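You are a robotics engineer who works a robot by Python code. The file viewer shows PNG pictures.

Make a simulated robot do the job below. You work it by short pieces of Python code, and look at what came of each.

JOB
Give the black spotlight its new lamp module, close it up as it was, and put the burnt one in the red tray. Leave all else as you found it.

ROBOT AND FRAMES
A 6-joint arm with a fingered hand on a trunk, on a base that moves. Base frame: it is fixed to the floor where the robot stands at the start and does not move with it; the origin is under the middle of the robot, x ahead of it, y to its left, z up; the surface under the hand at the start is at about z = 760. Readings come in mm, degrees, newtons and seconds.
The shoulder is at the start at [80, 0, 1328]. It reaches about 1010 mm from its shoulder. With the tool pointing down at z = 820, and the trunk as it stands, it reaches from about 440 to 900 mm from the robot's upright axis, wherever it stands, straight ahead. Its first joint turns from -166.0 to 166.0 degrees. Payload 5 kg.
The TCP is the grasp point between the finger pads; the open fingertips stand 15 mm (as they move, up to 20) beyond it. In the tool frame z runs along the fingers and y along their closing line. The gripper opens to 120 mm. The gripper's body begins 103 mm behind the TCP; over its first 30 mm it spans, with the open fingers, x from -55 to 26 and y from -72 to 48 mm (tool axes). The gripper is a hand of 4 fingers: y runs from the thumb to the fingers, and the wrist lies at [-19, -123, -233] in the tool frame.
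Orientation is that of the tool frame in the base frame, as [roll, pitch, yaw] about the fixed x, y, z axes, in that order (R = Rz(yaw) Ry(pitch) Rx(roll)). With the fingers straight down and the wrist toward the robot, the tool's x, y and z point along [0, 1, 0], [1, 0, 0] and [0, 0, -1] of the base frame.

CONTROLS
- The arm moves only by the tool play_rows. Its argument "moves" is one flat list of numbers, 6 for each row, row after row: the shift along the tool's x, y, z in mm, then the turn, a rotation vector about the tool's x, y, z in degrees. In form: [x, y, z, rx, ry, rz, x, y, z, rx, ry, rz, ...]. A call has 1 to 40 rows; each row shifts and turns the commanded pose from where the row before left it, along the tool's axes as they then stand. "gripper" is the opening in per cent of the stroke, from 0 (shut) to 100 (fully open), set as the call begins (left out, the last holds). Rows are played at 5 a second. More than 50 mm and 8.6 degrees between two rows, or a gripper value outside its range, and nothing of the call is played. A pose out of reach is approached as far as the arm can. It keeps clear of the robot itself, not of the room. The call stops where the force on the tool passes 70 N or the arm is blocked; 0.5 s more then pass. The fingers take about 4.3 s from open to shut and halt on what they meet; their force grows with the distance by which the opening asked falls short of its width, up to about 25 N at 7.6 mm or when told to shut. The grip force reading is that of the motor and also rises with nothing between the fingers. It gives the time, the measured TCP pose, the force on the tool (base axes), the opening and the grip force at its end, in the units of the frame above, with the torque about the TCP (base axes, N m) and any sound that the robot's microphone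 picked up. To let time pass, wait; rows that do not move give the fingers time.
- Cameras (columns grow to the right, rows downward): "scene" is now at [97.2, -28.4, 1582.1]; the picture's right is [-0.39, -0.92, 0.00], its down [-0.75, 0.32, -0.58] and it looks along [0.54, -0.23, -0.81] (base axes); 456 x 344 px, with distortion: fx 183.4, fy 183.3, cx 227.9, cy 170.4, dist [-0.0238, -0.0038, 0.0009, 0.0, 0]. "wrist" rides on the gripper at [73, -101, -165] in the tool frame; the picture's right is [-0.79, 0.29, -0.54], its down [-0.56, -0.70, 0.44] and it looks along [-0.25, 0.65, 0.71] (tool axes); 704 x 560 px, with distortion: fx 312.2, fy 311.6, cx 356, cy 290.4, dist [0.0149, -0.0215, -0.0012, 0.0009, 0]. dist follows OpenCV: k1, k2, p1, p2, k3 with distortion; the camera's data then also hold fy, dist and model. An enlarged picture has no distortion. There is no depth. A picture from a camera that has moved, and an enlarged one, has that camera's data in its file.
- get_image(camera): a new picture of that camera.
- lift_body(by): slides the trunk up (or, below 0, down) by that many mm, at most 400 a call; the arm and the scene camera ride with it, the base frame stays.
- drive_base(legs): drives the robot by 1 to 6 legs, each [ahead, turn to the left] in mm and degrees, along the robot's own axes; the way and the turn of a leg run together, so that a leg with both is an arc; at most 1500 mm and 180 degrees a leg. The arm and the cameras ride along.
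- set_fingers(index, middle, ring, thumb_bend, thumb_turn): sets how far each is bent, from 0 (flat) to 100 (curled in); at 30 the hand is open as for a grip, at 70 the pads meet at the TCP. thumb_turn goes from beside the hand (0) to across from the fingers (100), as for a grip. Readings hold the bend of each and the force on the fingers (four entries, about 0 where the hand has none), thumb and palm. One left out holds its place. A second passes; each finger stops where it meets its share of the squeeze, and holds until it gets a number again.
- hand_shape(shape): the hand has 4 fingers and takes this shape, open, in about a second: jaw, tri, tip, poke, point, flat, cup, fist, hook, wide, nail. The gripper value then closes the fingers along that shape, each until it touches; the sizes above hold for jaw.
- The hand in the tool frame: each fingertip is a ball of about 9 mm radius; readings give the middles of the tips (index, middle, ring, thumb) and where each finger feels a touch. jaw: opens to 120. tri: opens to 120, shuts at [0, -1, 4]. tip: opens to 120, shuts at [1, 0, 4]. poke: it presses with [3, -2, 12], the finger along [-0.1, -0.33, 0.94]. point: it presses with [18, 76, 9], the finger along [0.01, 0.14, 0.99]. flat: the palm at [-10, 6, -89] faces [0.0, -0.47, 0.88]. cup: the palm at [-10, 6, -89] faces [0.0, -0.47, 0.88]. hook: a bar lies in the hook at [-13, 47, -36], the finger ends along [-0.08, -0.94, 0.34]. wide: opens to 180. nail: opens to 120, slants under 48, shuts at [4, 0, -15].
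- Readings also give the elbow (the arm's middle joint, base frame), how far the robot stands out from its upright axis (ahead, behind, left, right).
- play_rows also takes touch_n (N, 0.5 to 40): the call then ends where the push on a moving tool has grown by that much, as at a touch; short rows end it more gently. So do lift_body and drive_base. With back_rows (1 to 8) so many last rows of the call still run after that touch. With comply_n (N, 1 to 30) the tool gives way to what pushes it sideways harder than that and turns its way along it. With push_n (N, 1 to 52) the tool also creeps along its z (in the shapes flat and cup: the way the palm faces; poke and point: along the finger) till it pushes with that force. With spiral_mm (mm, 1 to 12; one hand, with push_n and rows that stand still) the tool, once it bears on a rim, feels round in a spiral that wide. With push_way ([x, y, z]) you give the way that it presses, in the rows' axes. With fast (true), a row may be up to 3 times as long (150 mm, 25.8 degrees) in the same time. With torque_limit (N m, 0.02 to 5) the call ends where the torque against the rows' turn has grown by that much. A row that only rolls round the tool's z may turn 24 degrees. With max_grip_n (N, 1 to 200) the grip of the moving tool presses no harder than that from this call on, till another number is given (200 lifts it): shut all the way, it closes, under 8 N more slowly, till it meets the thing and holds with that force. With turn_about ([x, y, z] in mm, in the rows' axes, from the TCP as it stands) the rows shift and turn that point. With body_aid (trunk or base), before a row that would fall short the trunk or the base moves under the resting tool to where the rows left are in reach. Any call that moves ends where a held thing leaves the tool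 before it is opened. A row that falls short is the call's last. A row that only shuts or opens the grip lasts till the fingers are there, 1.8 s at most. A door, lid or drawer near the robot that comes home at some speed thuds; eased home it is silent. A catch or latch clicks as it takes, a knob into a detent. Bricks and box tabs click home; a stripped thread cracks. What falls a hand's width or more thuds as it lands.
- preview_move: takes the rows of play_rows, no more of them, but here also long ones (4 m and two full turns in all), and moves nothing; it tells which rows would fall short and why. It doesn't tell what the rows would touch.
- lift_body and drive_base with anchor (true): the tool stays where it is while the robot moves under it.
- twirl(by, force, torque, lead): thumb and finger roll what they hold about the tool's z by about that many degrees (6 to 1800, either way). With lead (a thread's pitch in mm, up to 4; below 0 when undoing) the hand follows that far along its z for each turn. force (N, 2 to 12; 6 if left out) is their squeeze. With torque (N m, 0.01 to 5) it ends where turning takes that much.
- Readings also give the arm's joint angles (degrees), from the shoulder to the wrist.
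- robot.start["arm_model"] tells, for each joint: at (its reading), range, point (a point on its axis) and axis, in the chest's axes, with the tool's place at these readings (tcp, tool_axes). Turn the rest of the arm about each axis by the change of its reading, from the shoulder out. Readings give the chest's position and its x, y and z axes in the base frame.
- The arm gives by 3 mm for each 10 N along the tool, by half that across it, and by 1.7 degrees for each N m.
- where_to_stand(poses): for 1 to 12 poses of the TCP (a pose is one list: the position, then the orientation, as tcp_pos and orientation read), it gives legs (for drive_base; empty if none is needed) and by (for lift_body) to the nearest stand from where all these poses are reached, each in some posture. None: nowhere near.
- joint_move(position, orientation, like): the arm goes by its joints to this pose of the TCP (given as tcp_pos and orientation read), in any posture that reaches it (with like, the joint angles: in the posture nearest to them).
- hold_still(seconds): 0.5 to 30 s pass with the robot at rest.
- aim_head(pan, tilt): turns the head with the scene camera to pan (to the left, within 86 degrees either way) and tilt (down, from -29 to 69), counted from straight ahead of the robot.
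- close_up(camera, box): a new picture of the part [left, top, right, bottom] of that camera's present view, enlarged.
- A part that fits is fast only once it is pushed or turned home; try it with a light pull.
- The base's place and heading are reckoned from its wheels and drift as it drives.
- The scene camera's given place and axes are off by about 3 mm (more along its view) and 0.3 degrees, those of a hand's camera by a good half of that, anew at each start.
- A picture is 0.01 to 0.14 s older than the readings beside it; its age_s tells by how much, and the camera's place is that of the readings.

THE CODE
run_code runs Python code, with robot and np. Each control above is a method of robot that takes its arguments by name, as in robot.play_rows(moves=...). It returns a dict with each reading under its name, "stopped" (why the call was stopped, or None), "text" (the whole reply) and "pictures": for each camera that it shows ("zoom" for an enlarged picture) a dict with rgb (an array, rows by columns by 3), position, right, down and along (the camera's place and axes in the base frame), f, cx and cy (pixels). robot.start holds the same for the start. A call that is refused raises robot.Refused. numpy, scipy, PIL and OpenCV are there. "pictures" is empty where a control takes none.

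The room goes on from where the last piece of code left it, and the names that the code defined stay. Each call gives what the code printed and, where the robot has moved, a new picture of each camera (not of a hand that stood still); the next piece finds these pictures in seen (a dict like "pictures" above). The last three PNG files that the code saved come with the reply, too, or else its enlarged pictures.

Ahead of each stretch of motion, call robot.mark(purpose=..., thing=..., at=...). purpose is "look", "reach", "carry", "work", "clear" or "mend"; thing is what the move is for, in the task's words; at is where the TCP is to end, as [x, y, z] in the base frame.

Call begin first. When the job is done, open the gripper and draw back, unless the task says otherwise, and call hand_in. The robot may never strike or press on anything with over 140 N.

Request:
begin()

```text
The code runs in /workdir/runs/start0.
time: 0.0
tcp_pos: [589.7, 80.1, 881.8]
orientation: [180.0, 0.0, 89.9]
contact_force: [-0.5, 0.4, -0.5]
wrist_torque: [0.0, -0.01, 0.01]
gripper_width: 119.5
finger_force: 0.0
shape: jaw
bend: [30.0, 30.0, 30.0, 30.0, 97.0]
finger forces: [0.0, 0.0, 0.0, 0.0, 0.0, 0.0]
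fingertips: [[8.0, 68.3, 4.5], [-14.0, 68.7, 5.7], [-36.1, 69.4, 0.4], [-0.4, -68.9, 2.4]]
joint angles: [-8.9, 9.2, 0.0, 119.8, -5.3, -92.4, 6.9]
elbow: [183.6, 17.8, 933.9]
trunk travel left (down, up): [-607.0, 233.0]
robot x, y, heading: [1.6, -2.1, 0.1]
stands out: [682.0, 296.0, 338.0, 338.0]
chest position: [0.1, -0.4, 1327.4]
chest axes: [[1.0, 0.0, -0.0001], [0.0, 1.0, 0.0], [0.0001, 0.0, 1.0]]
head pan, tilt: [-22.9, 54.3]
at 0 s; pictures: scene, wrist
```

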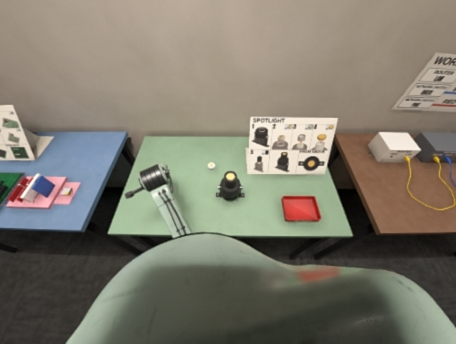

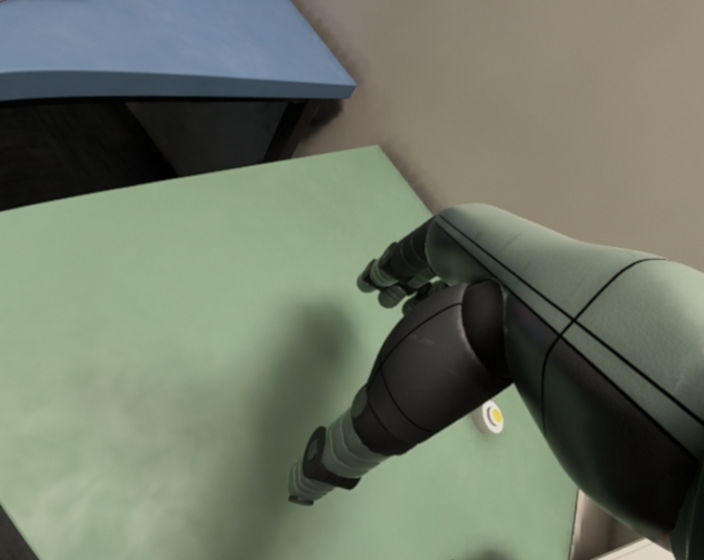

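```python
from PIL import Image
def save(p,name,scale=1):
    im=Image.fromarray(np.array(p['rgb']).astype('uint8'))
    if scale!=1: im=im.resize((int(im.width*scale),int(im.height*scale)),Image.LANCZOS)
    im.save(name)
r=robot.close_up(camera='scene',box=[242,110,342,180]);print(r['text']);save(r['pictures']['zoom'],'a.png')
r=robot.close_up(camera='scene',box=[195,152,260,208]);print(r['text']);save(r['pictures']['zoom'],'b.png')
print({k:v for k,v in r['pictures']['zoom'].items() if k!='rgb'}, r['pictures']['zoom']['rgb'].shape)
print(robot.start.keys()); print(robot.start['arm_model'])
```

```text
4.49 times; it has an f, cx and cy of its own
6.18 times; it has an f, cx and cy of its own
{'position': array([  97.2,  -28.4, 1582.1]), 'right': array([-0.3895, -0.921 ,  0.    ]), 'down': array([-0.748 ,  0.3163, -0.5834]), 'along': array([ 0.5373, -0.2273, -0.8122]), 'f': 1134.1, 'cx': 230.5, 'cy': 113.7, 'age_s': 0.088} (347, 456, 3)
dict_keys(['stopped', 'text', 'time', 'tcp_pos', 'orientation', 'contact_force', 'wrist_torque', 'gripper_width', 'finger_force', 'shape', 'bend', 'finger forces', 'fingertips', 'joint angles', 'elbow', 'trunk travel left (down, up)', 'robot x, y, heading', 'stands out', 'chest position', 'chest axes', 'head pan, tilt', 'pictures', 'arm_model'])
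{'at': [-8.89, 9.21, 0.0, 119.82, -5.34, -92.35, 6.9], 'range': [[-164.0, 164.0], [-66.0, 124.0], [0.0, 0.0], [2.0, 147.0], [-164.0, 164.0], [-115.0, 115.0], [-172.0, 172.0]], 'point': [[79.9, 0.0, 105.1], [79.9, 0.0, 0.1], [99.2, 3.0, -120.5], [182.1, 16.0, -395.6], [289.6, 32.8, -357.2], [467.0, 60.5, -211.6], [509.1, 60.6, -267.5]], 'axis': [[0.0001, 0.0, -1.0], [0.1546, -0.988, 0.0], [0.0, 0.0, 0.0], [0.1546, -0.988, 0.0], [0.7674, 0.1201, 0.6298], [0.096, -0.9928, 0.0723], [0.6018, 0.0001, -0.7986]], 'slides': [False, False, False, False, False, False, False], 'tcp': [589.9, 80.0, -444.6], 'tool_axes': [[-0.0001, 1.0, 0.0001], [1.0, 0.0001, 0.0], [0.0, 0.0001, -1.0]]}
at 0 s; pictures: a.png, b.png
```

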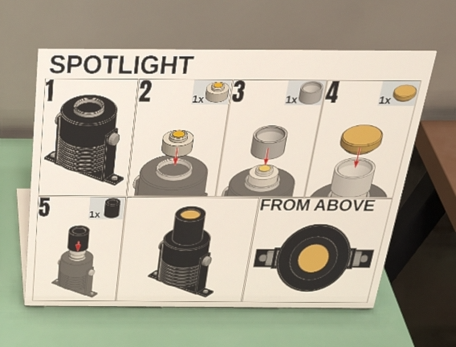

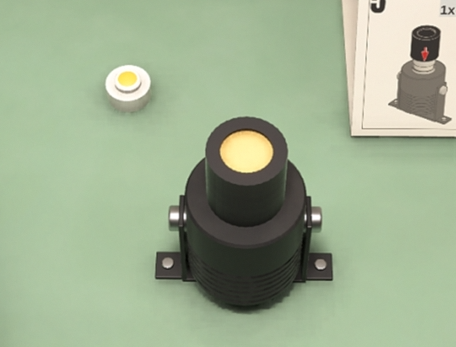

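```python
def zoom(box,cam='scene'):
    return robot.close_up(camera=cam,box=box)['pictures']['zoom']
z1=zoom([247,120,297,157]);save(z1,'a.png',2.5)
z2=zoom([288,120,338,157]);save(z2,'b.png',2.5)
z3=zoom([245,146,295,181]);save(z3,'c.png',2.5)
```

```text
at 0 s; pictures: a.png, b.png, c.png
```

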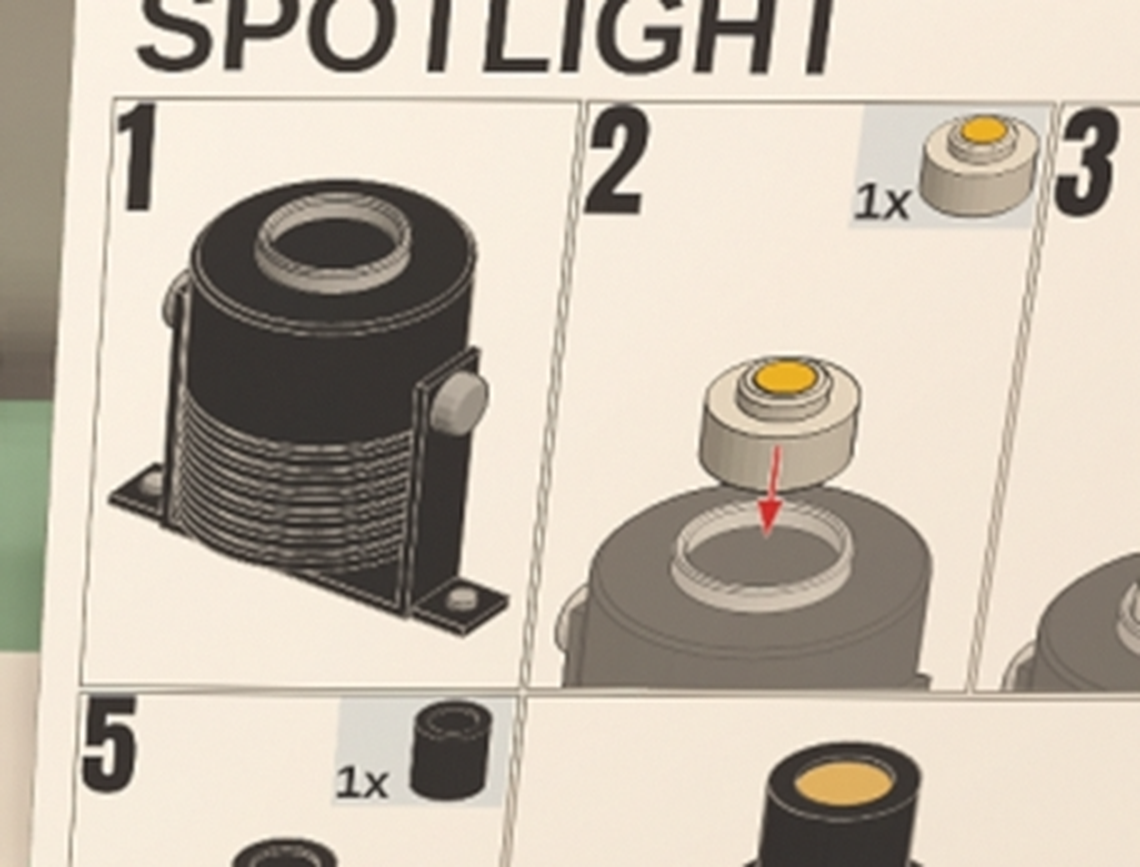

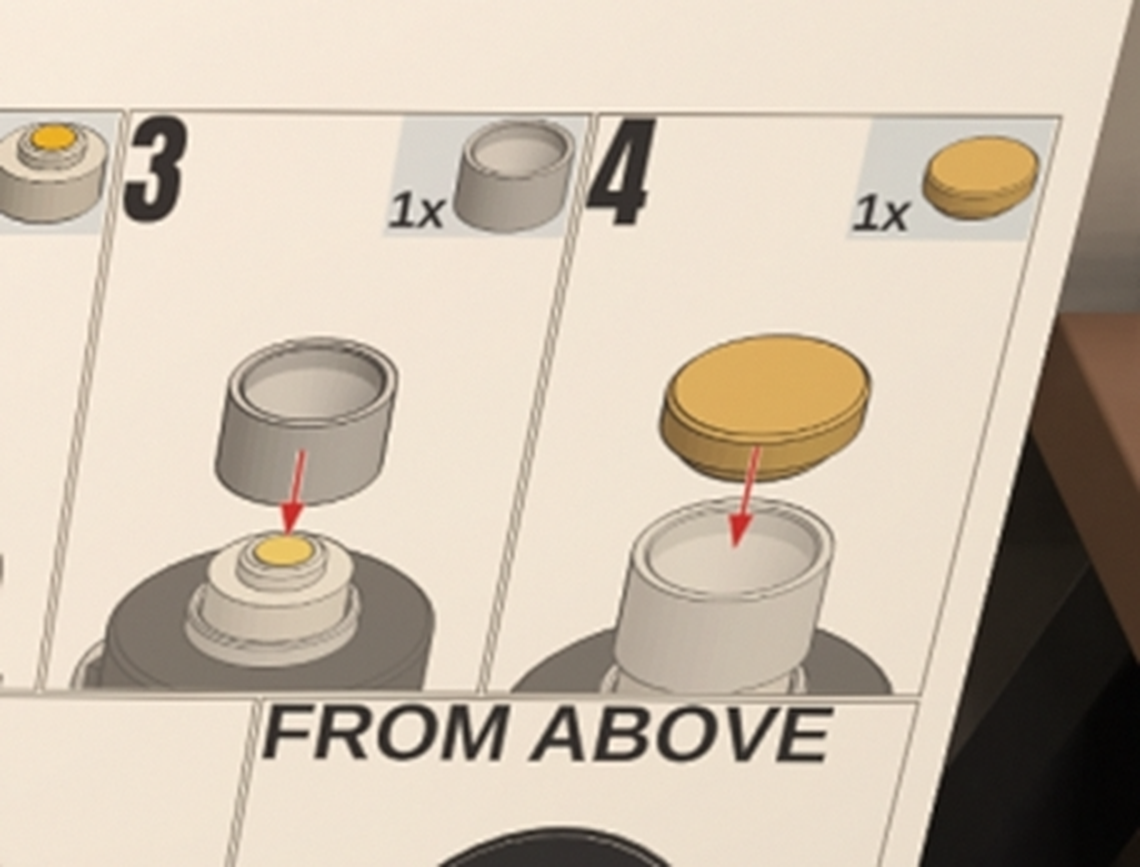

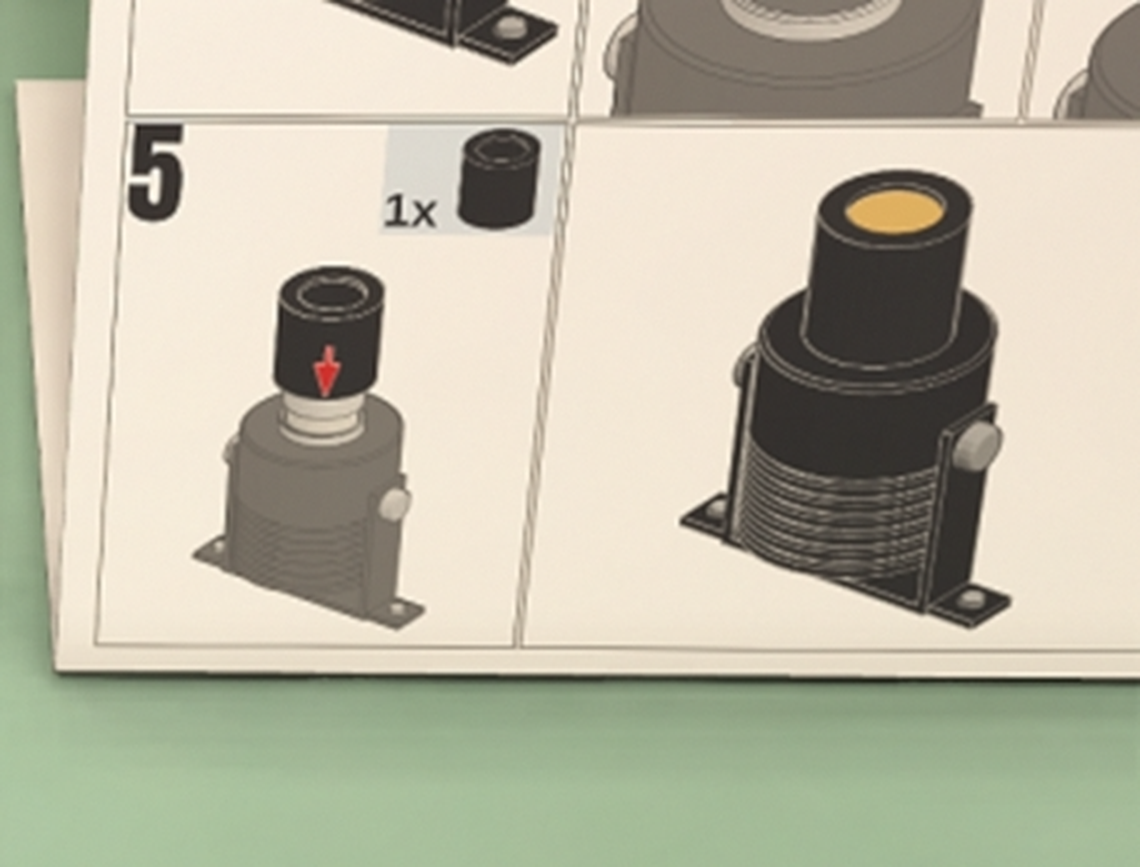

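```python
z4=zoom([208,166,252,204]);save(z4,'a.png',2.5)
z5=zoom([200,156,224,175]);save(z5,'b.png',2)
z6=zoom([105,120,360,250]);save(z6,'c.png',2.5)
for z in (z4,z5,z6): print({k:v for k,v in z.items() if k!='rgb'}, z['rgb'].shape)
```

```text
{'position': array([  97.2,  -28.4, 1582.1]), 'right': array([-0.3895, -0.921 ,  0.    ]), 'down': array([-0.748 ,  0.3163, -0.5834]), 'along': array([ 0.5373, -0.2273, -0.8122]), 'f': 1671.1, 'cx': 208.7, 'cy': 39.9, 'age_s': 0.088} (347, 456, 3)
{'position': array([  97.2,  -28.4, 1582.1]), 'right': array([-0.3895, -0.921 ,  0.    ]), 'down': array([-0.748 ,  0.3163, -0.5834]), 'along': array([ 0.5373, -0.2273, -0.8122]), 'f': 2574.7, 'cx': 451.4, 'cy': 242.7, 'age_s': 0.088} (347, 456, 3)
{'position': array([  97.2,  -28.4, 1582.1]), 'right': array([-0.3895, -0.921 ,  0.    ]), 'down': array([-0.748 ,  0.3163, -0.5834]), 'along': array([ 0.5373, -0.2273, -0.8122]), 'f': 322.3, 'cx': 219.4, 'cy': 147.2, 'age_s': 0.088} (347, 456, 3)
at 0 s; pictures: a.png, b.png, c.png
```

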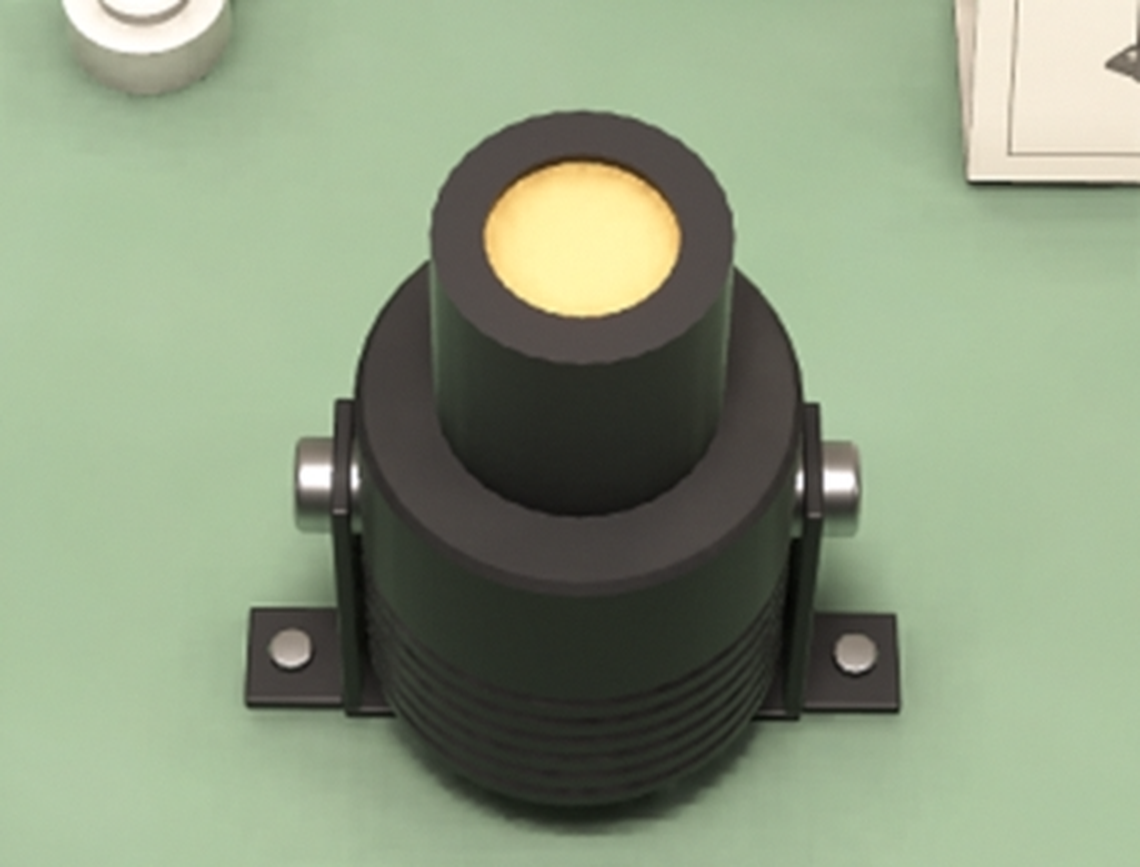

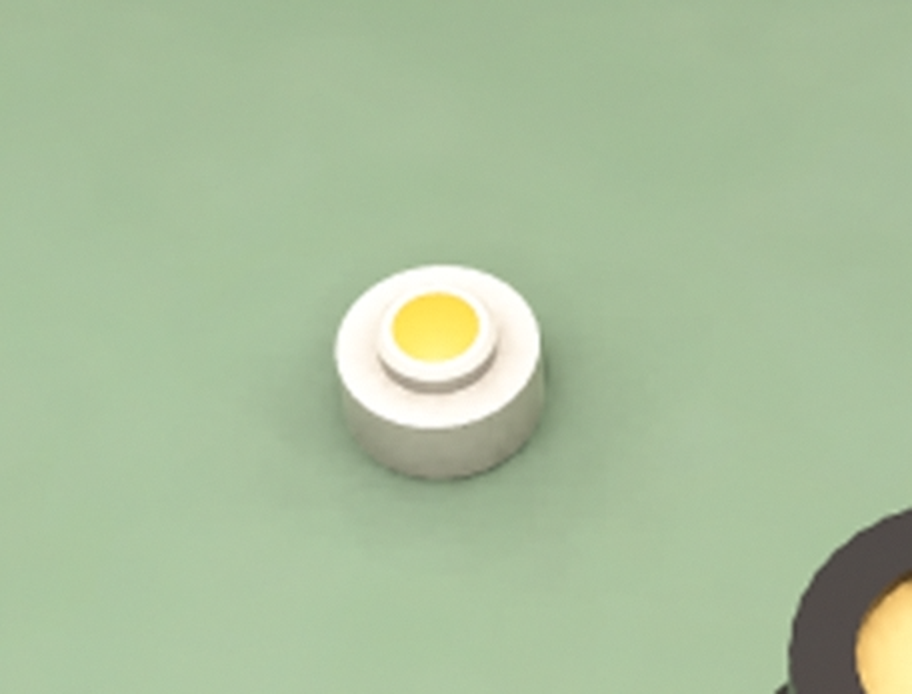

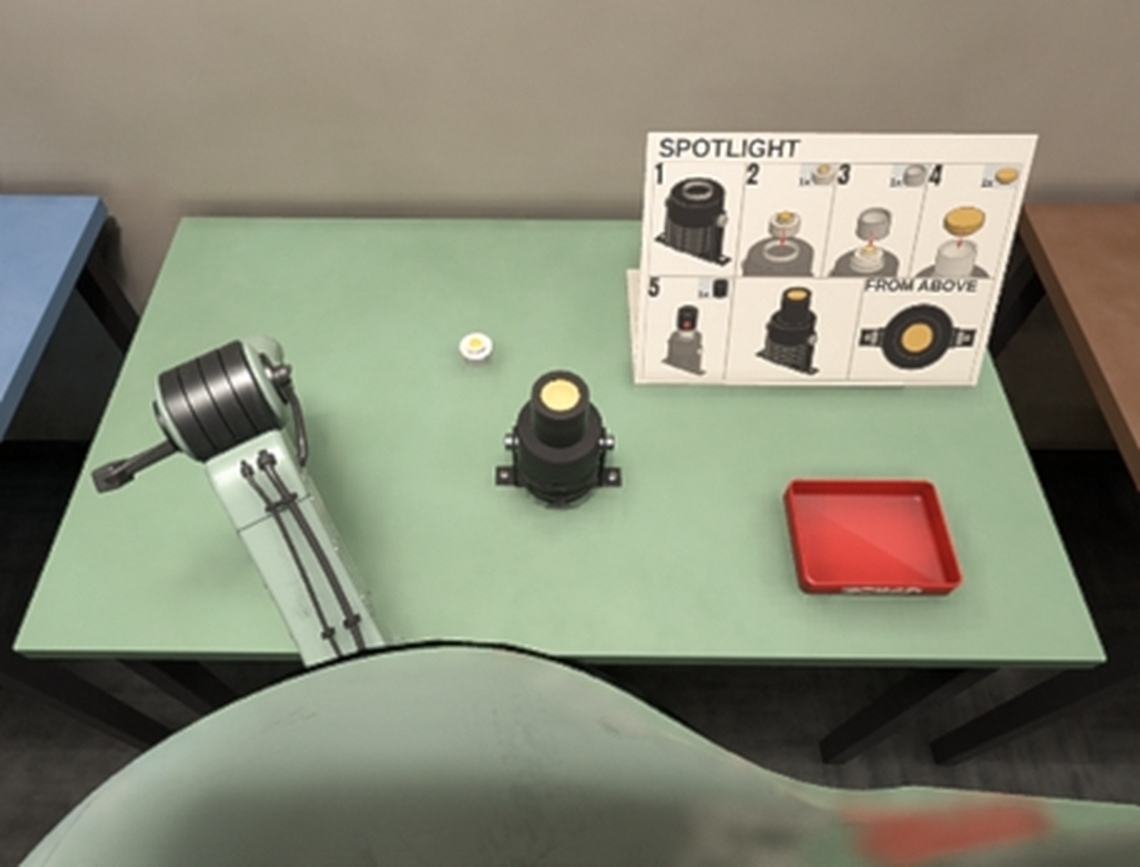

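```python
import cv2
from scipy.spatial.transform import Rotation as Rot
from scipy.optimize import least_squares
np.set_printoptions(precision=2,suppress=True,linewidth=150)
def ray(p,u,v,s=1):
    u=(u+.5)/s-.5; v=(v+.5)/s-.5
    if p.get('dist') is not None:
        K=np.array([[p['f'],0,p['cx']],[0,p.get('fy',p['f']),p['cy']],[0,0,1]])
        x,y=cv2.undistortPoints(np.array([[[u,v]]],float),K,np.array(p['dist'],float))[0,0]
    else: x=(u-p['cx'])/p['f'];y=(v-p['cy'])/p['f']
    d=np.array(p['along'])+x*np.array(p['right'])+y*np.array(p['down'])
    return np.array(p['position']),d/np.linalg.norm(d)
def onz(p,u,v,z,s=1):
    o,d=ray(p,u,v,s); return o+d*(z-o[2])/d[2]
def proj(p,P,s=1):
    P=np.atleast_2d(P)-np.array(p['position'])
    A=np.array([p['right'],p['down'],p['along']]); Q=P@np.linalg.inv(A)
    x=Q[:,0]/Q[:,2];y=Q[:,1]/Q[:,2]
    if p.get('dist') is not None:
        k1,k2,p1,p2,k3=p['dist'];r2=x*x+y*y;g=1+k1*r2+k2*r2**2+k3*r2**3
        x,y=x*g+2*p1*x*y+p2*(r2+2*x*x),y*g+p1*(r2+2*y*y)+2*p2*x*y
    return (np.c_[x*p['f']+p['cx'],y*p.get('fy',p['f'])+p['cy']]+.5)*s-.5
print('feet',[onz(z4,*q,763,2.5) for q in [(250,608),(247,703),(897,615),(901,708)]])
print('bolts',onz(z4,291,647,766,2.5),onz(z4,855,653,766,2.5))
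for z in (880,900,910,920,930): print(z,onz(z4,583,237,z,2.5),np.linalg.norm(onz(z4,431,237,z,2.5)-onz(z4,735,237,z,2.5)))
print('mod',onz(z5,444,479,760,2),onz(z5,343,395,760,2),onz(z5,545,395,760,2))
for z in (772,775,778,780): print(z,onz(z5,438.5,346,z,2),np.linalg.norm(onz(z5,336,346,z,2)-onz(z5,541,346,z,2)))
print('table',[onz(z6,*q,760,2.5) for q in [(183,218),(14,651),(1105,660)]])
print('tray',[onz(z6,*q,785,2.5) for q in [(785,480),(937,480),(965,588),(800,588)]])
print('card',[onz(z6,*q,760,2.5) for q in [(635,384),(977,386),(628,270)]])
print({k:v for k,v in robot.start['pictures']['wrist'].items() if k!='rgb'})
z7=zoom([275,190,330,230]);save(z7,'a.png',2)
w0=zoom([440,375,540,455],'wrist');save(w0,'b.png',1)
z8=zoom([288,146,338,181]);save(z8,'c.png',2.5)
```

```text
feet [array([ 534.86, -147.87,  763.  ]), array([ 513.1 , -138.93,  763.  ]), array([ 477.33, -279.4 ,  763.  ]), array([ 456.28, -270.15,  763.  ])]
bolts [ 520.66 -152.3   766.  ] [ 471.02 -265.86  766.  ]
880 [ 525.61 -222.92  880.  ] 61.45848724677524
900 [ 513.4  -217.38  900.  ] 59.70778258228935
910 [ 507.3  -214.61  910.  ] 58.83243025004646
920 [ 501.2  -211.84  920.  ] 57.957077917803545
930 [ 495.1  -209.07  930.  ] 57.08172558556059
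mod [ 677.79 -175.89  760.  ] [ 705.02 -164.41  760.  ] [ 689.35 -201.45  760.  ]
772 [ 700.21 -183.8   772.  ] 40.496851452435784
775 [ 697.98 -183.22  775.  ] 40.34688162851611
778 [ 695.75 -182.65  778.  ] 40.19691180459646
780 [ 694.26 -182.26  780.  ] 40.096931921983376
table [array([1096.15,  126.14,  760.  ]), array([529.07, 372.16, 760.  ]), array([  95.81, -629.63,  760.  ])]
tray [array([ 382.97, -432.95,  785.  ]), array([ 317.37, -588.08,  785.  ]), array([ 206.21, -534.47,  785.  ]), array([ 271.69, -379.64,  785.  ])]
card [array([ 578.22, -347.29,  760.  ]), array([ 410.72, -735.63,  760.  ]), array([ 753.04, -423.61,  760.  ])]
{'position': array([ 488.2,  153.6, 1046.8]), 'right': array([ 0.29, -0.79,  0.54]), 'down': array([-0.7 , -0.56, -0.44]), 'along': array([ 0.65, -0.25, -0.71]), 'f': 312.2, 'cx': 356.0, 'cy': 290.4, 'fy': 311.6, 'dist': array([ 0.01, -0.02, -0.  ,  0.  ,  0.  ]), 'model': 'radial', 'age_s': 0.07}
at 0 s; pictures: a.png, b.png, c.png
```

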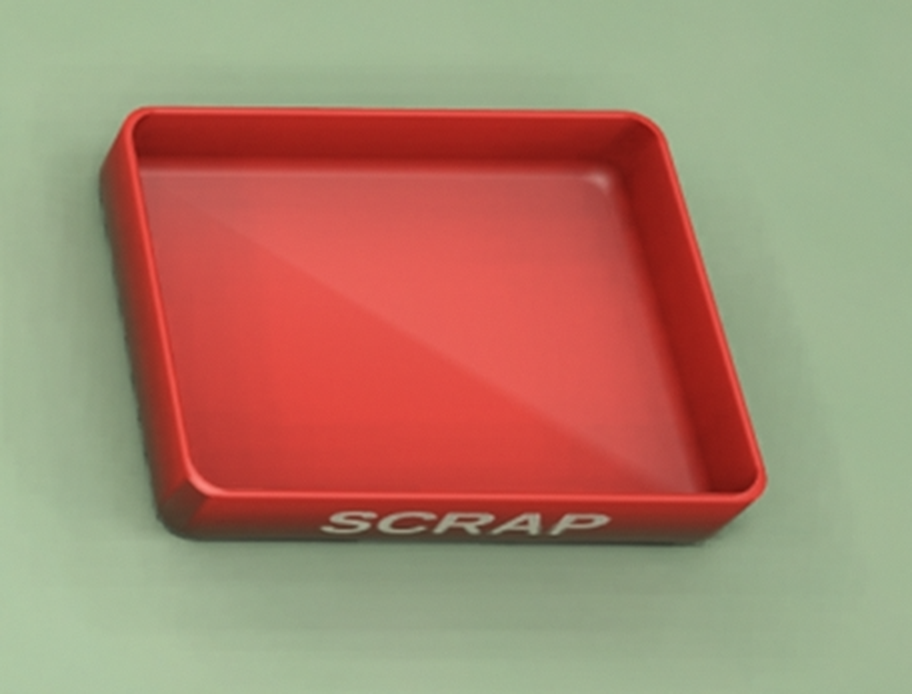

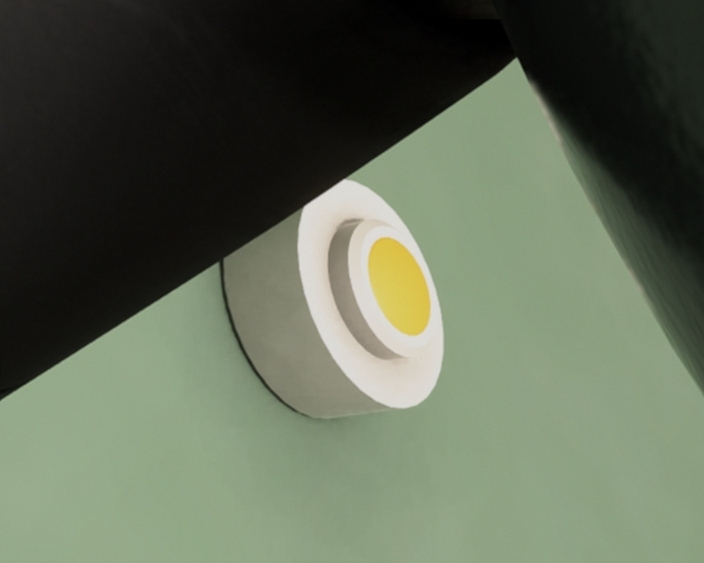

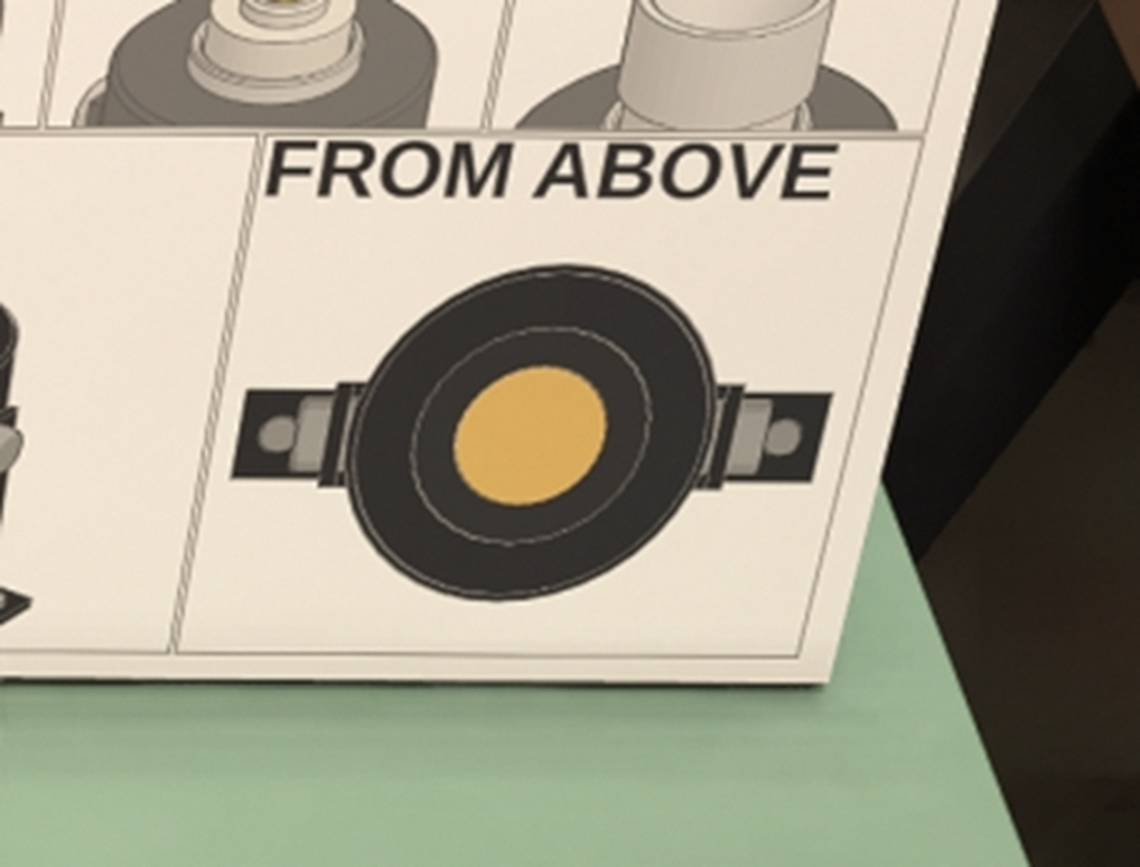

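```python
def tri(rays):
    A=np.zeros((3,3));b=np.zeros(3)
    for o,d in rays:
        M=np.eye(3)-np.outer(d,d);A+=M;b+=M@o
    P=np.linalg.solve(A,b)
    return P,[np.linalg.norm(np.cross(P-o,d)) for o,d in rays]
print(tri([ray(z5,436,327,2),ray(w0,399,286)]))
def fitc(p,pts,z,s=1):
    P=np.array([onz(p,u,v,z,s) for u,v in pts])[:,:2]
    A=np.c_[2*P,np.ones(len(P))];x=np.linalg.lstsq(A,(P**2).sum(1),rcond=None)[0]
    r=np.sqrt(x[2]+x[0]**2+x[1]**2)
    return x[:2],2*r,np.std(np.linalg.norm(P-x[:2],axis=1))
def circ(c,z,d,n=90):
    t=np.linspace(0,2*np.pi,n);return np.c_[c[0]+d/2*np.cos(t),c[1]+d/2*np.sin(t),np.full(n,z)]
def overlay(p,circs,name,s=2,pts=None):
    im=np.array(Image.fromarray(p['rgb'].astype('uint8')).resize((int(p['rgb'].shape[1]*s),int(p['rgb'].shape[0]*s)),Image.LANCZOS))
    for c in circs:
        for u,v in proj(p,circ(*c),s): cv2.circle(im,(int(round(u)),int(round(v))),1,(255,0,0),-1)
    if pts is not None:
        for u,v in proj(p,np.array(pts),s): cv2.circle(im,(int(round(u)),int(round(v))),3,(0,0,255),-1)
    Image.fromarray(im).save(name)
C=np.array([495.6,-209.2])
overlay(z4,[(C,929,57.2),(C,871,57.2),(C,871,87),(C,869,91),(C,929,37)],'a.png',3)
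M=np.array([696.3,-182.8])
overlay(z5,[(M,760,40.2),(M,777.3,40.2),(M,782,22),],'b.png',2)
overlay(w0,[(M,760,40.2),(M,777.3,40.2),(M,782,22),],'c.png',1)
```

```text
(array([ 692.42, -182.12,  785.87]), [np.float64(1.6253732848681701), np.float64(1.6253732848682991)])
at 0 s; pictures: a.png, b.png, c.png
```

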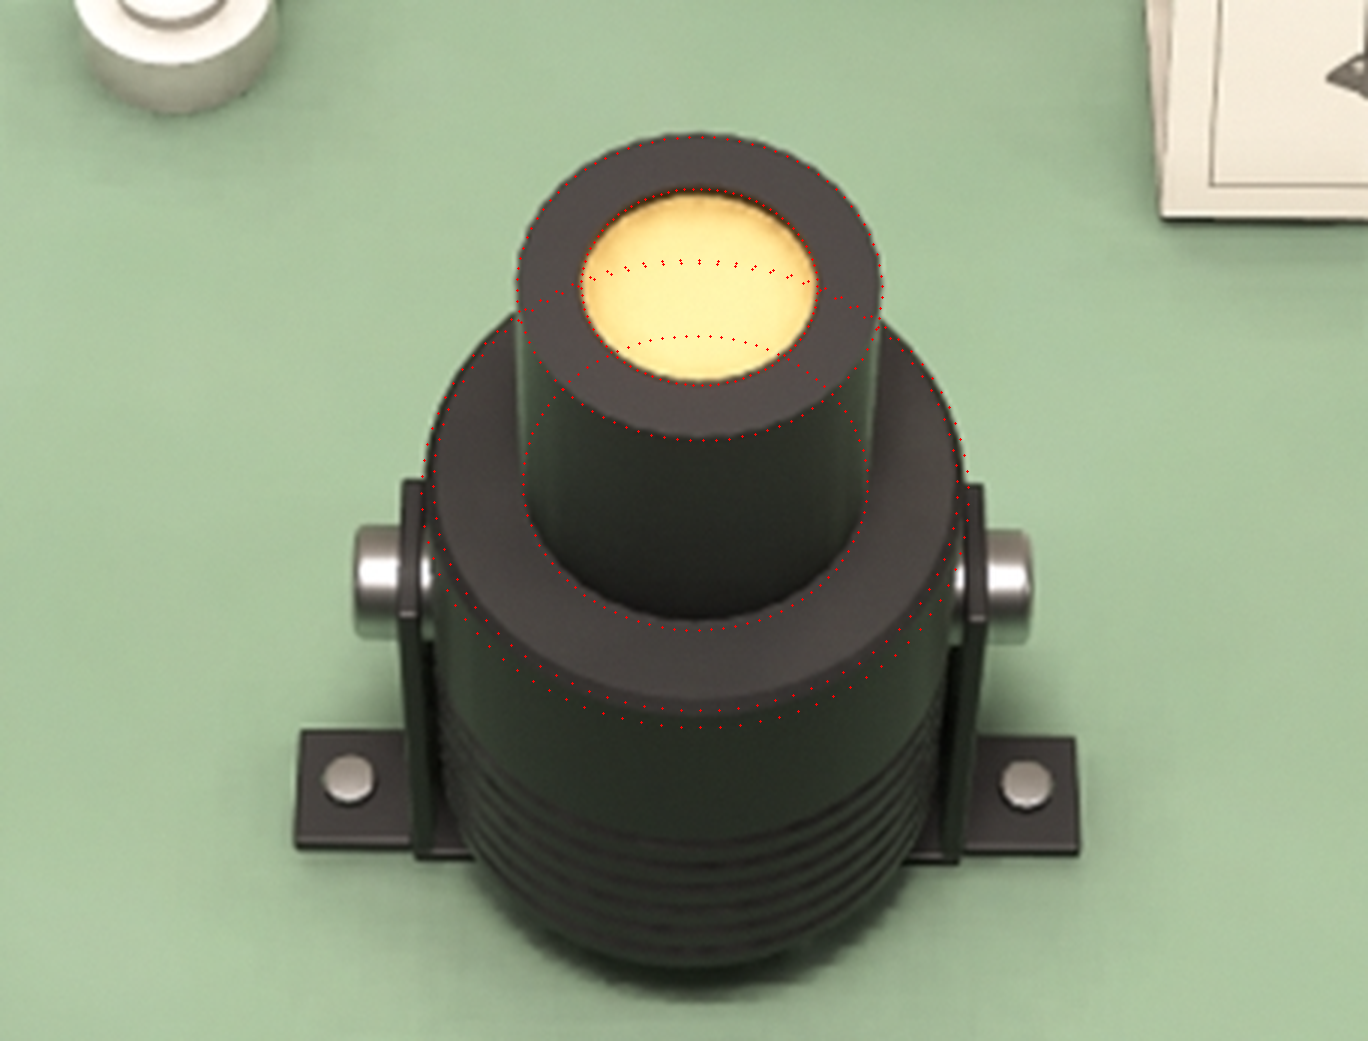

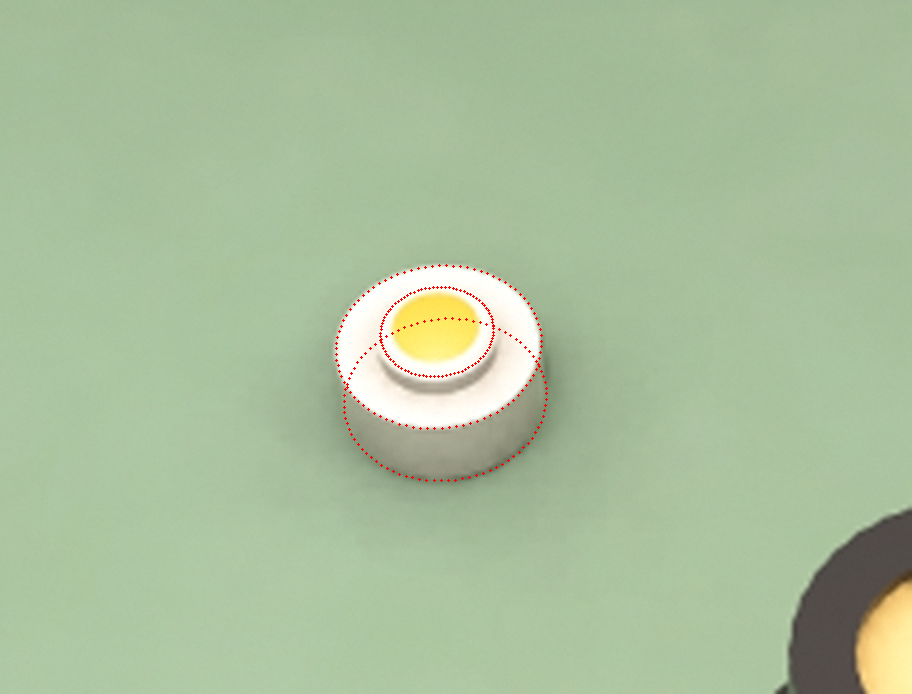

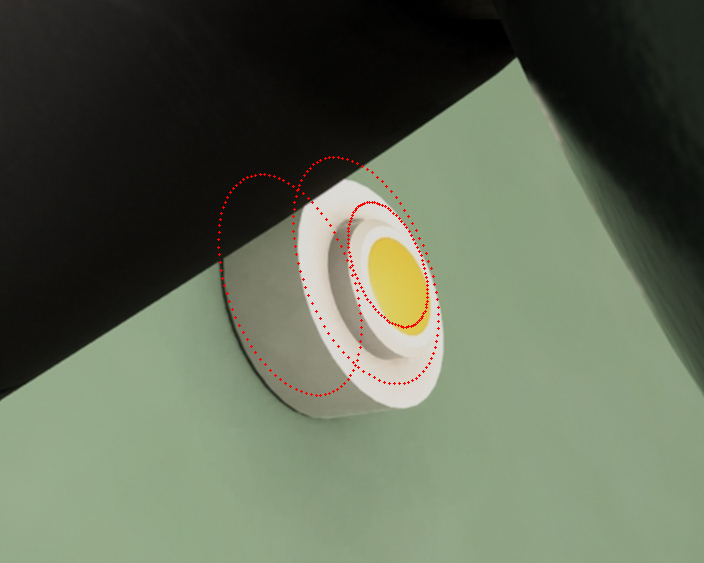

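```python
am=robot.start['arm_model']
q0=np.array(am['at']);AX=np.array(am['axis']);PT=np.array(am['point']);RG=np.array(am['range'])
def fk(q,chest=np.array([0.1,-0.4,1327.4])):
    R=np.eye(3);t=np.zeros(3);pts=[]
    for i in range(7):
        pts.append(R@PT[i]+t+chest)
        if i==2: continue
        Ri=Rot.from_rotvec(AX[i]/np.linalg.norm(AX[i])*np.radians(q[i]-q0[i])).as_matrix()
        t=R@(PT[i]-Ri@PT[i])+t;R=R@Ri
    return R@np.array(am['tcp'])+t+chest,R@np.array(am['tool_axes']).T,np.array(pts)
def Rof(o): return Rot.from_euler('xyz',o,degrees=True).as_matrix()
def ik(p,R,lift=0,qs=None):
    ch=np.array([0.1,-0.4,1327.4+lift])
    def f(x):
        P,Rr,_=fk(np.insert(x,2,0),ch);return np.r_[P-p,300*Rot.from_matrix(Rr@R.T).as_rotvec()]
    s=least_squares(f,np.delete(q0 if qs is None else qs,2));return np.insert(s.x,2,0),np.linalg.norm(s.fun)
for lift in (0,120,225):
  for yaw in (65,90,110,130,150):
    print('lift',lift,'yaw',yaw)
    for p in ([496,-209,890],[496,-209,995],[694,-183,775],[295,-484,780],[295,-484,900],[560,-60,780]):
        q,e=ik(np.array(p,float),Rof([180,0,yaw]),lift);print('   ',p,q.round(0),round(e,1),'' if np.all((q>=RG[:,0])&(q<=RG[:,1])) else 'OUT')
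print(repr(robot.start['pictures']['wrist']['right'].tolist()))
```

```text
lift 0 yaw 65
    [496, -209, 890] [ 30.   4.   0. 128.   3. -95.  -4.] 0.0 
    [496, -209, 995] [  30.   16.    0.  136.    4. -115.   -3.] 0.0 
    [694, -183, 775] [ 17.  20.   0.  84.  -5. -68.   9.] 0.0 
    [295, -484, 780] [ 78.  12.   0.  97.  29. -85. -49.] 0.0 
    [295, -484, 900] [  78.   19.    0.  109.   29. -102.  -40.] 0.0 
    [560, -60, 780] [  4.  -1.   0. 113. -13. -77.  20.] 0.0 
lift 0 yaw 90
    [496, -209, 890] [  38.    7.    0.  124.   22. -100.  -28.] 0.0 
    [496, -209, 995] [  38.   19.    0.  131.   24. -117.  -20.] 0.0 OUT
    [694, -183, 775] [ 22.  22.   0.  81.  14. -69. -23.] 0.0 
    [295, -484, 780] [ 80.  20.   0.  86.  37. -97. -72.] 0.0 
    [295, -484, 900] [  80.   25.    0.   99.   39. -111.  -61.] 0.0 
    [560, -60, 780] [ 12.  -0.   0. 113.   8. -76. -12.] 0.0 
lift 0 yaw 110
    [496, -209, 890] [  41.   12.    0.  118.   33. -106.  -45.] 0.0 
    [496, -209, 995] [  41.   22.    0.  125.   38. -121.  -34.] 0.0 OUT
    [694, -183, 775] [ 26.  27.   0.  74.  27. -75. -47.] 0.0 
    [295, -484, 780] [  79.   26.    0.   76.   38. -105.  -90.] 0.0 
    [295, -484, 900] [  79.   31.    0.   89.   43. -119.  -77.] 0.0 OUT
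    [560, -60, 780] [ 18.   3.   0. 109.  22. -82. -35.] 0.0 
lift 0 yaw 130
    [496, -209, 890] [  42.   17.    0.  110.   41. -114.  -60.] 0.0 
    [496, -209, 995] [  42.   26.    0.  117.   47. -126.  -48.] 0.0 OUT
    [694, -183, 775] [ 27.  34.   0.  63.  34. -82. -68.] 0.0 
    [295, -484, 780] [  77.   32.    0.   66.   35. -112. -107.] 0.0 
    [295, -484, 900] [  77.   36.    0.   80.   42. -126.  -95.] 0.0 OUT
    [560, -60, 780] [ 21.   8.   0. 103.  32. -90. -55.] 0.0 
lift 0 yaw 150
    [496, -209, 890] [  41.   22.    0.  102.   45. -123.  -76.] 0.0 OUT
    [496, -209, 995] [  41.   31.    0.  108.   54. -133.  -61.] 0.0 OUT
    [694, -183, 775] [ 28.  43.   0.  46.  37. -88. -89.] 0.0 
    [295, -484, 780] [  74.   38.    0.   55.   29. -118. -126.] 0.0 OUT
    [295, -484, 900] [  74.   40.    0.   71.   36. -133. -114.] 0.0 OUT
    [560, -60, 780] [  22.   14.    0.   95.   37. -100.  -72.] 0.0 
lift 120 yaw 65
    [496, -209, 890] [ 30.  -4.   0. 114.   3. -74.  -5.] 0.0 
    [496, -209, 995] [ 30.   2.   0. 127.   3. -92.  -4.] 0.0 
    [694, -183, 775] [ 17.  21.   0.  63.  -7. -48.  11.] 0.0 
    [295, -484, 780] [ 78.  12.   0.  78.  31. -68. -59.] 0.0 
    [295, -484, 900] [ 78.  12.   0.  97.  29. -85. -49.] 0.0 
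    [560, -60, 780] [  4.  -3.   0.  95. -15. -58.  25.] 0.0 
lift 120 yaw 90
    [496, -209, 890] [ 38.   0.   0. 110.  22. -80. -36.] 0.0 
    [496, -209, 995] [ 38.   6.   0. 122.  22. -97. -29.] 0.0 
    [694, -183, 775] [ 22.  24.   0.  59.  18. -49. -30.] 0.0 
    [295, -484, 780] [ 80.  20.   0.  66.  37. -80. -84.] 0.0 
    [295, -484, 900] [ 80.  20.   0.  86.  37. -97. -72.] 0.0 
    [560, -60, 780] [ 12.  -2.   0.  94.   9. -56. -15.] 0.0 
lift 120 yaw 110
    [496, -209, 890] [ 41.   5.   0. 104.  32. -90. -56.] 0.0 
    [496, -209, 995] [  41.   11.    0.  116.   33. -104.  -46.] 0.0 
    [694, -183, 775] [ 26.  30.   0.  49.  32. -55. -59.] 0.0 
    [295, -484, 780] [  79.   28.    0.   53.   36.  -88. -103.] 0.0 
    [295, -484, 900] [  79.   26.    0.   76.   38. -105.  -90.] 0.0 
    [560, -60, 780] [ 18.   1.   0.  90.  24. -63. -43.] 0.0 
lift 120 yaw 130
    [496, -209, 890] [  42.   11.    0.   97.   37. -100.  -73.] 0.0 
    [496, -209, 995] [  42.   16.    0.  109.   40. -113.  -62.] 0.0 
    [694, -183, 775] [ 27.  41.   0.  28.  40. -60. -85.] 0.0 
    [295, -484, 780] [  77.   37.    0.   36.   32.  -92. -121.] 0.0 
    [295, -484, 900] [  77.   32.    0.   66.   35. -112. -107.] 0.0 
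    [560, -60, 780] [ 21.   7.   0.  84.  33. -74. -66.] 0.0 
lift 120 yaw 150
    [496, -209, 890] [  41.   17.    0.   89.   39. -109.  -89.] 0.0 
    [496, -209, 995] [  41.   21.    0.  100.   44. -121.  -78.] 0.0 OUT
    [694, -183, 775] [  27.   50.    0.   12.   41.  -64. -106.] 21.9 
    [295, -484, 780] [  74.   50.    0.   12.   26.  -88. -141.] 6.7 
    [295, -484, 900] [  74.   38.    0.   55.   29. -118. -126.] 0.0 OUT
    [560, -60, 780] [ 22.  13.   0.  75.  37. -84. -84.] 0.0 
lift 225 yaw 65
    [496, -209, 890] [ 30.  -5.   0.  98.   4. -56.  -7.] 0.0 
    [496, -209, 995] [ 30.  -4.   0. 114.   3. -74.  -5.] 0.0 
    [694, -183, 775] [ 17.  36.   0.  17. -17. -17.  23.] 0.0 
    [295, -484, 780] [ 78.  17.   0.  51.  38. -51. -73.] 0.0 
    [295, -484, 900] [ 78.  11.   0.  80.  31. -70. -58.] 0.0 
    [560, -60, 780] [  4.   1.   0.  73. -20. -40.  32.] 0.0 
lift 225 yaw 90
    [496, -209, 890] [ 38.  -1.   0.  94.  24. -64. -43.] 0.0 
    [496, -209, 995] [ 38.   0.   0. 110.  22. -80. -36.] 0.0 
    [694, -183, 775] [ 22.  39.   0.  12.  41. -20. -57.] 9.0 
    [295, -484, 780] [  80.   31.    0.   28.   43.  -60. -103.] 0.0 
    [295, -484, 900] [ 80.  20.   0.  69.  37. -82. -83.] 0.0 
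    [560, -60, 780] [ 12.   2.   0.  72.  12. -38. -20.] 0.0 
lift 225 yaw 110
    [496, -209, 890] [ 41.   4.   0.  88.  33. -75. -65.] 0.0 
    [496, -209, 995] [ 41.   5.   0. 104.  32. -90. -56.] 0.0 
    [694, -183, 775] [ 25.  40.   0.  12.  50. -32. -83.] 27.2 
    [295, -484, 780] [  79.   40.    0.   12.   41.  -63. -121.] 17.9 
    [295, -484, 900] [  79.   27.    0.   57.   36.  -90. -101.] 0.0 
    [560, -60, 780] [ 18.   5.   0.  67.  31. -46. -54.] 0.0 
lift 225 yaw 130
    [496, -209, 890] [ 42.  10.   0.  80.  37. -86. -83.] 0.0 
    [496, -209, 995] [  42.   11.    0.   97.   37. -100.  -73.] 0.0 
    [694, -183, 775] [ 26.  41.   0.  12.  48. -43. -99.] 50.2 
    [295, -484, 780] [  77.   42.    0.   12.   34.  -71. -133.] 39.5 
    [295, -484, 900] [  77.   36.    0.   42.   33.  -95. -119.] 0.0 
    [560, -60, 780] [ 21.  11.   0.  59.  39. -58. -79.] 0.0 
lift 225 yaw 150
    [496, -209, 890] [  41.   17.    0.   71.   36.  -95. -100.] 0.0 
    [496, -209, 995] [  41.   17.    0.   89.   39. -109.  -89.] 0.0 
    [694, -183, 775] [  27.   43.    0.   12.   44.  -53. -112.] 74.8 
    [295, -484, 780] [  74.   43.    0.   12.   26.  -76. -145.] 56.7 
    [295, -484, 900] [  74.   51.    0.   12.   26.  -90. -140.] 0.3 
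    [560, -60, 780] [ 22.  19.   0.  48.  40. -67. -98.] 0.0 
[0.2881, -0.7896, 0.5417]
at 0 s; pictures: none, as the robot has not moved
```

```python
last=robot.start
def show(r):
    global last
    last=r
    print(r['text'] if r.get('stopped') else '\n'.join(l for l in r['text'].split('\n') if not l.startswith(('elbow','robot x','stands','chest','head','trunk','shape'))))
    return r
def path_rows(wps,yaw=None,vmax=35,acc=10,blend=25,start=None,R1=None,vend=0):
    p0=np.array(last['tcp_pos'],float) if start is None else np.array(start,float); R0=Rof(last['orientation'])
    if R1 is None: R1=R0 if yaw is None else Rof([180,0,yaw])
    P=[p0]+[np.array(w,float) for w in wps]
    D=[P[0]]
    for i in range(1,len(P)-1):
        a,b,c=P[i-1],P[i],P[i+1];bl=blend[i-1] if hasattr(blend,'__len__') else blend
        la,lc=np.linalg.norm(a-b),np.linalg.norm(c-b)
        s=b+(a-b)/la*min(bl,la*(.95 if i==1 else .5));e=b+(c-b)/lc*min(bl,lc*(.95 if i==len(P)-2 else .5))
        D+=[(1-t)**2*s+2*t*(1-t)*b+t*t*e for t in np.linspace(0,1,15)]
    D.append(P[-1]);D=np.array(D);S=np.r_[0,np.cumsum(np.linalg.norm(np.diff(D,axis=0),axis=1))];L=S[-1]
    rv=Rot.from_matrix(R0.T@R1).as_rotvec();ang=np.degrees(np.linalg.norm(rv))
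    if ang>1: vmax=min(vmax,7.5*L/ang)
    ss=np.linspace(0,L,801);sm=(ss[1:]+ss[:-1])/2
    v=np.minimum(vmax,np.minimum(np.sqrt(2*acc*sm),np.sqrt(vend**2+2*acc*(L-sm))));T=np.r_[0,np.cumsum(np.diff(ss)/v)]
    n=int(np.ceil(T[-1]));sk=np.interp(np.linspace(0,T[-1],n+1),T,ss)
    rows=[];p,R=p0,R0
    for s in sk[1:]:
        pn=np.array([np.interp(s,S,D[:,k]) for k in range(3)]);Rn=R0@Rot.from_rotvec(rv*s/L).as_matrix()
        rows.append(np.r_[R.T@(pn-p),np.degrees(Rot.from_matrix(R.T@Rn).as_rotvec())]);p,R=pn,Rn
    return np.array(rows)
def go(wps,yaw=None,vmax=35,acc=10,blend=25,still=0,start=None,R1=None,**kw):
    rows=path_rows(wps,yaw,vmax,acc,blend,start,R1)
    if still: rows=np.r_[rows,np.zeros((still,6))]
    return show(robot.play_rows(moves=[float(x) for x in rows.ravel()],**kw))
robot.mark(purpose='reach',thing='black cap of the spotlight',at=[494,-209,975])
show(robot.lift_body(by=120))
show(robot.hand_shape(shape='tri'))
r=go([[530,-110,1000],[494,-209,975]],yaw=90,blend=60,gripper=75)
w1=zoom([120,270,400,500],'wrist');save(w1,'a.png',1.5)
```

```text
time: 1.9
tcp_pos: [589.2, 79.8, 1002.9]
orientation: [180.0, 0.0, 89.9]
contact_force: [0.3, 0.1, 0.5]
wrist_torque: [0.0, 0.01, -0.02]
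gripper_width: 119.8
finger_force: 0.1
bend: [30.0, 30.0, 30.0, 30.0, 97.0]
finger forces: [0.1, 0.0, 0.1, 0.1, 0.1, 0.0]
fingertips: [[8.0, 68.3, 4.5], [-14.0, 68.7, 5.7], [-36.1, 69.4, 0.4], [-0.9, -70.0, 1.7]]
joint angles: [-8.9, 9.1, 0.0, 119.8, -5.3, -92.3, 6.9]
time: 2.9
tcp_pos: [589.3, 79.8, 1003.2]
orientation: [180.0, 0.0, 89.9]
contact_force: [0.4, -0.8, -0.2]
wrist_torque: [0.0, -0.03, 0.03]
gripper_width: 118.5
finger_force: 0.1
bend: [31.0, 30.0, 92.0, 30.0, 97.0]
finger forces: [0.0, 0.0, 0.0, 0.0, 0.0, 0.0]
fingertips: [[11.2, 69.0, 4.7], [-11.4, 69.3, 4.6], [-32.5, -9.0, -58.3], [-0.9, -70.0, 1.7]]
joint angles: [-8.9, 9.2, 0.0, 119.8, -5.3, -92.3, 6.9]
time: 6.0
tcp_pos: [494.9, -208.7, 974.7]
orientation: [180.0, -0.1, 89.9]
contact_force: [1.1, -0.3, -0.3]
wrist_torque: [0.03, 0.0, -0.01]
gripper_width: 91.7
finger_force: 0.1
bend: [40.0, 40.0, 95.0, 39.0, 99.0]
finger forces: [0.0, 0.1, 0.1, 0.0, 0.1, 0.0]
fingertips: [[10.7, 54.0, 5.9], [-11.3, 53.5, 4.6], [-33.3, -7.6, -65.1], [-0.2, -54.9, 3.9]]
joint angles: [38.0, 4.4, 0.0, 120.4, 21.9, -93.9, -30.4]
joints allow a turn about the tool's z of: [100.0, -50.0]
at 6 s; pictures: scene, wrist, a.png
```

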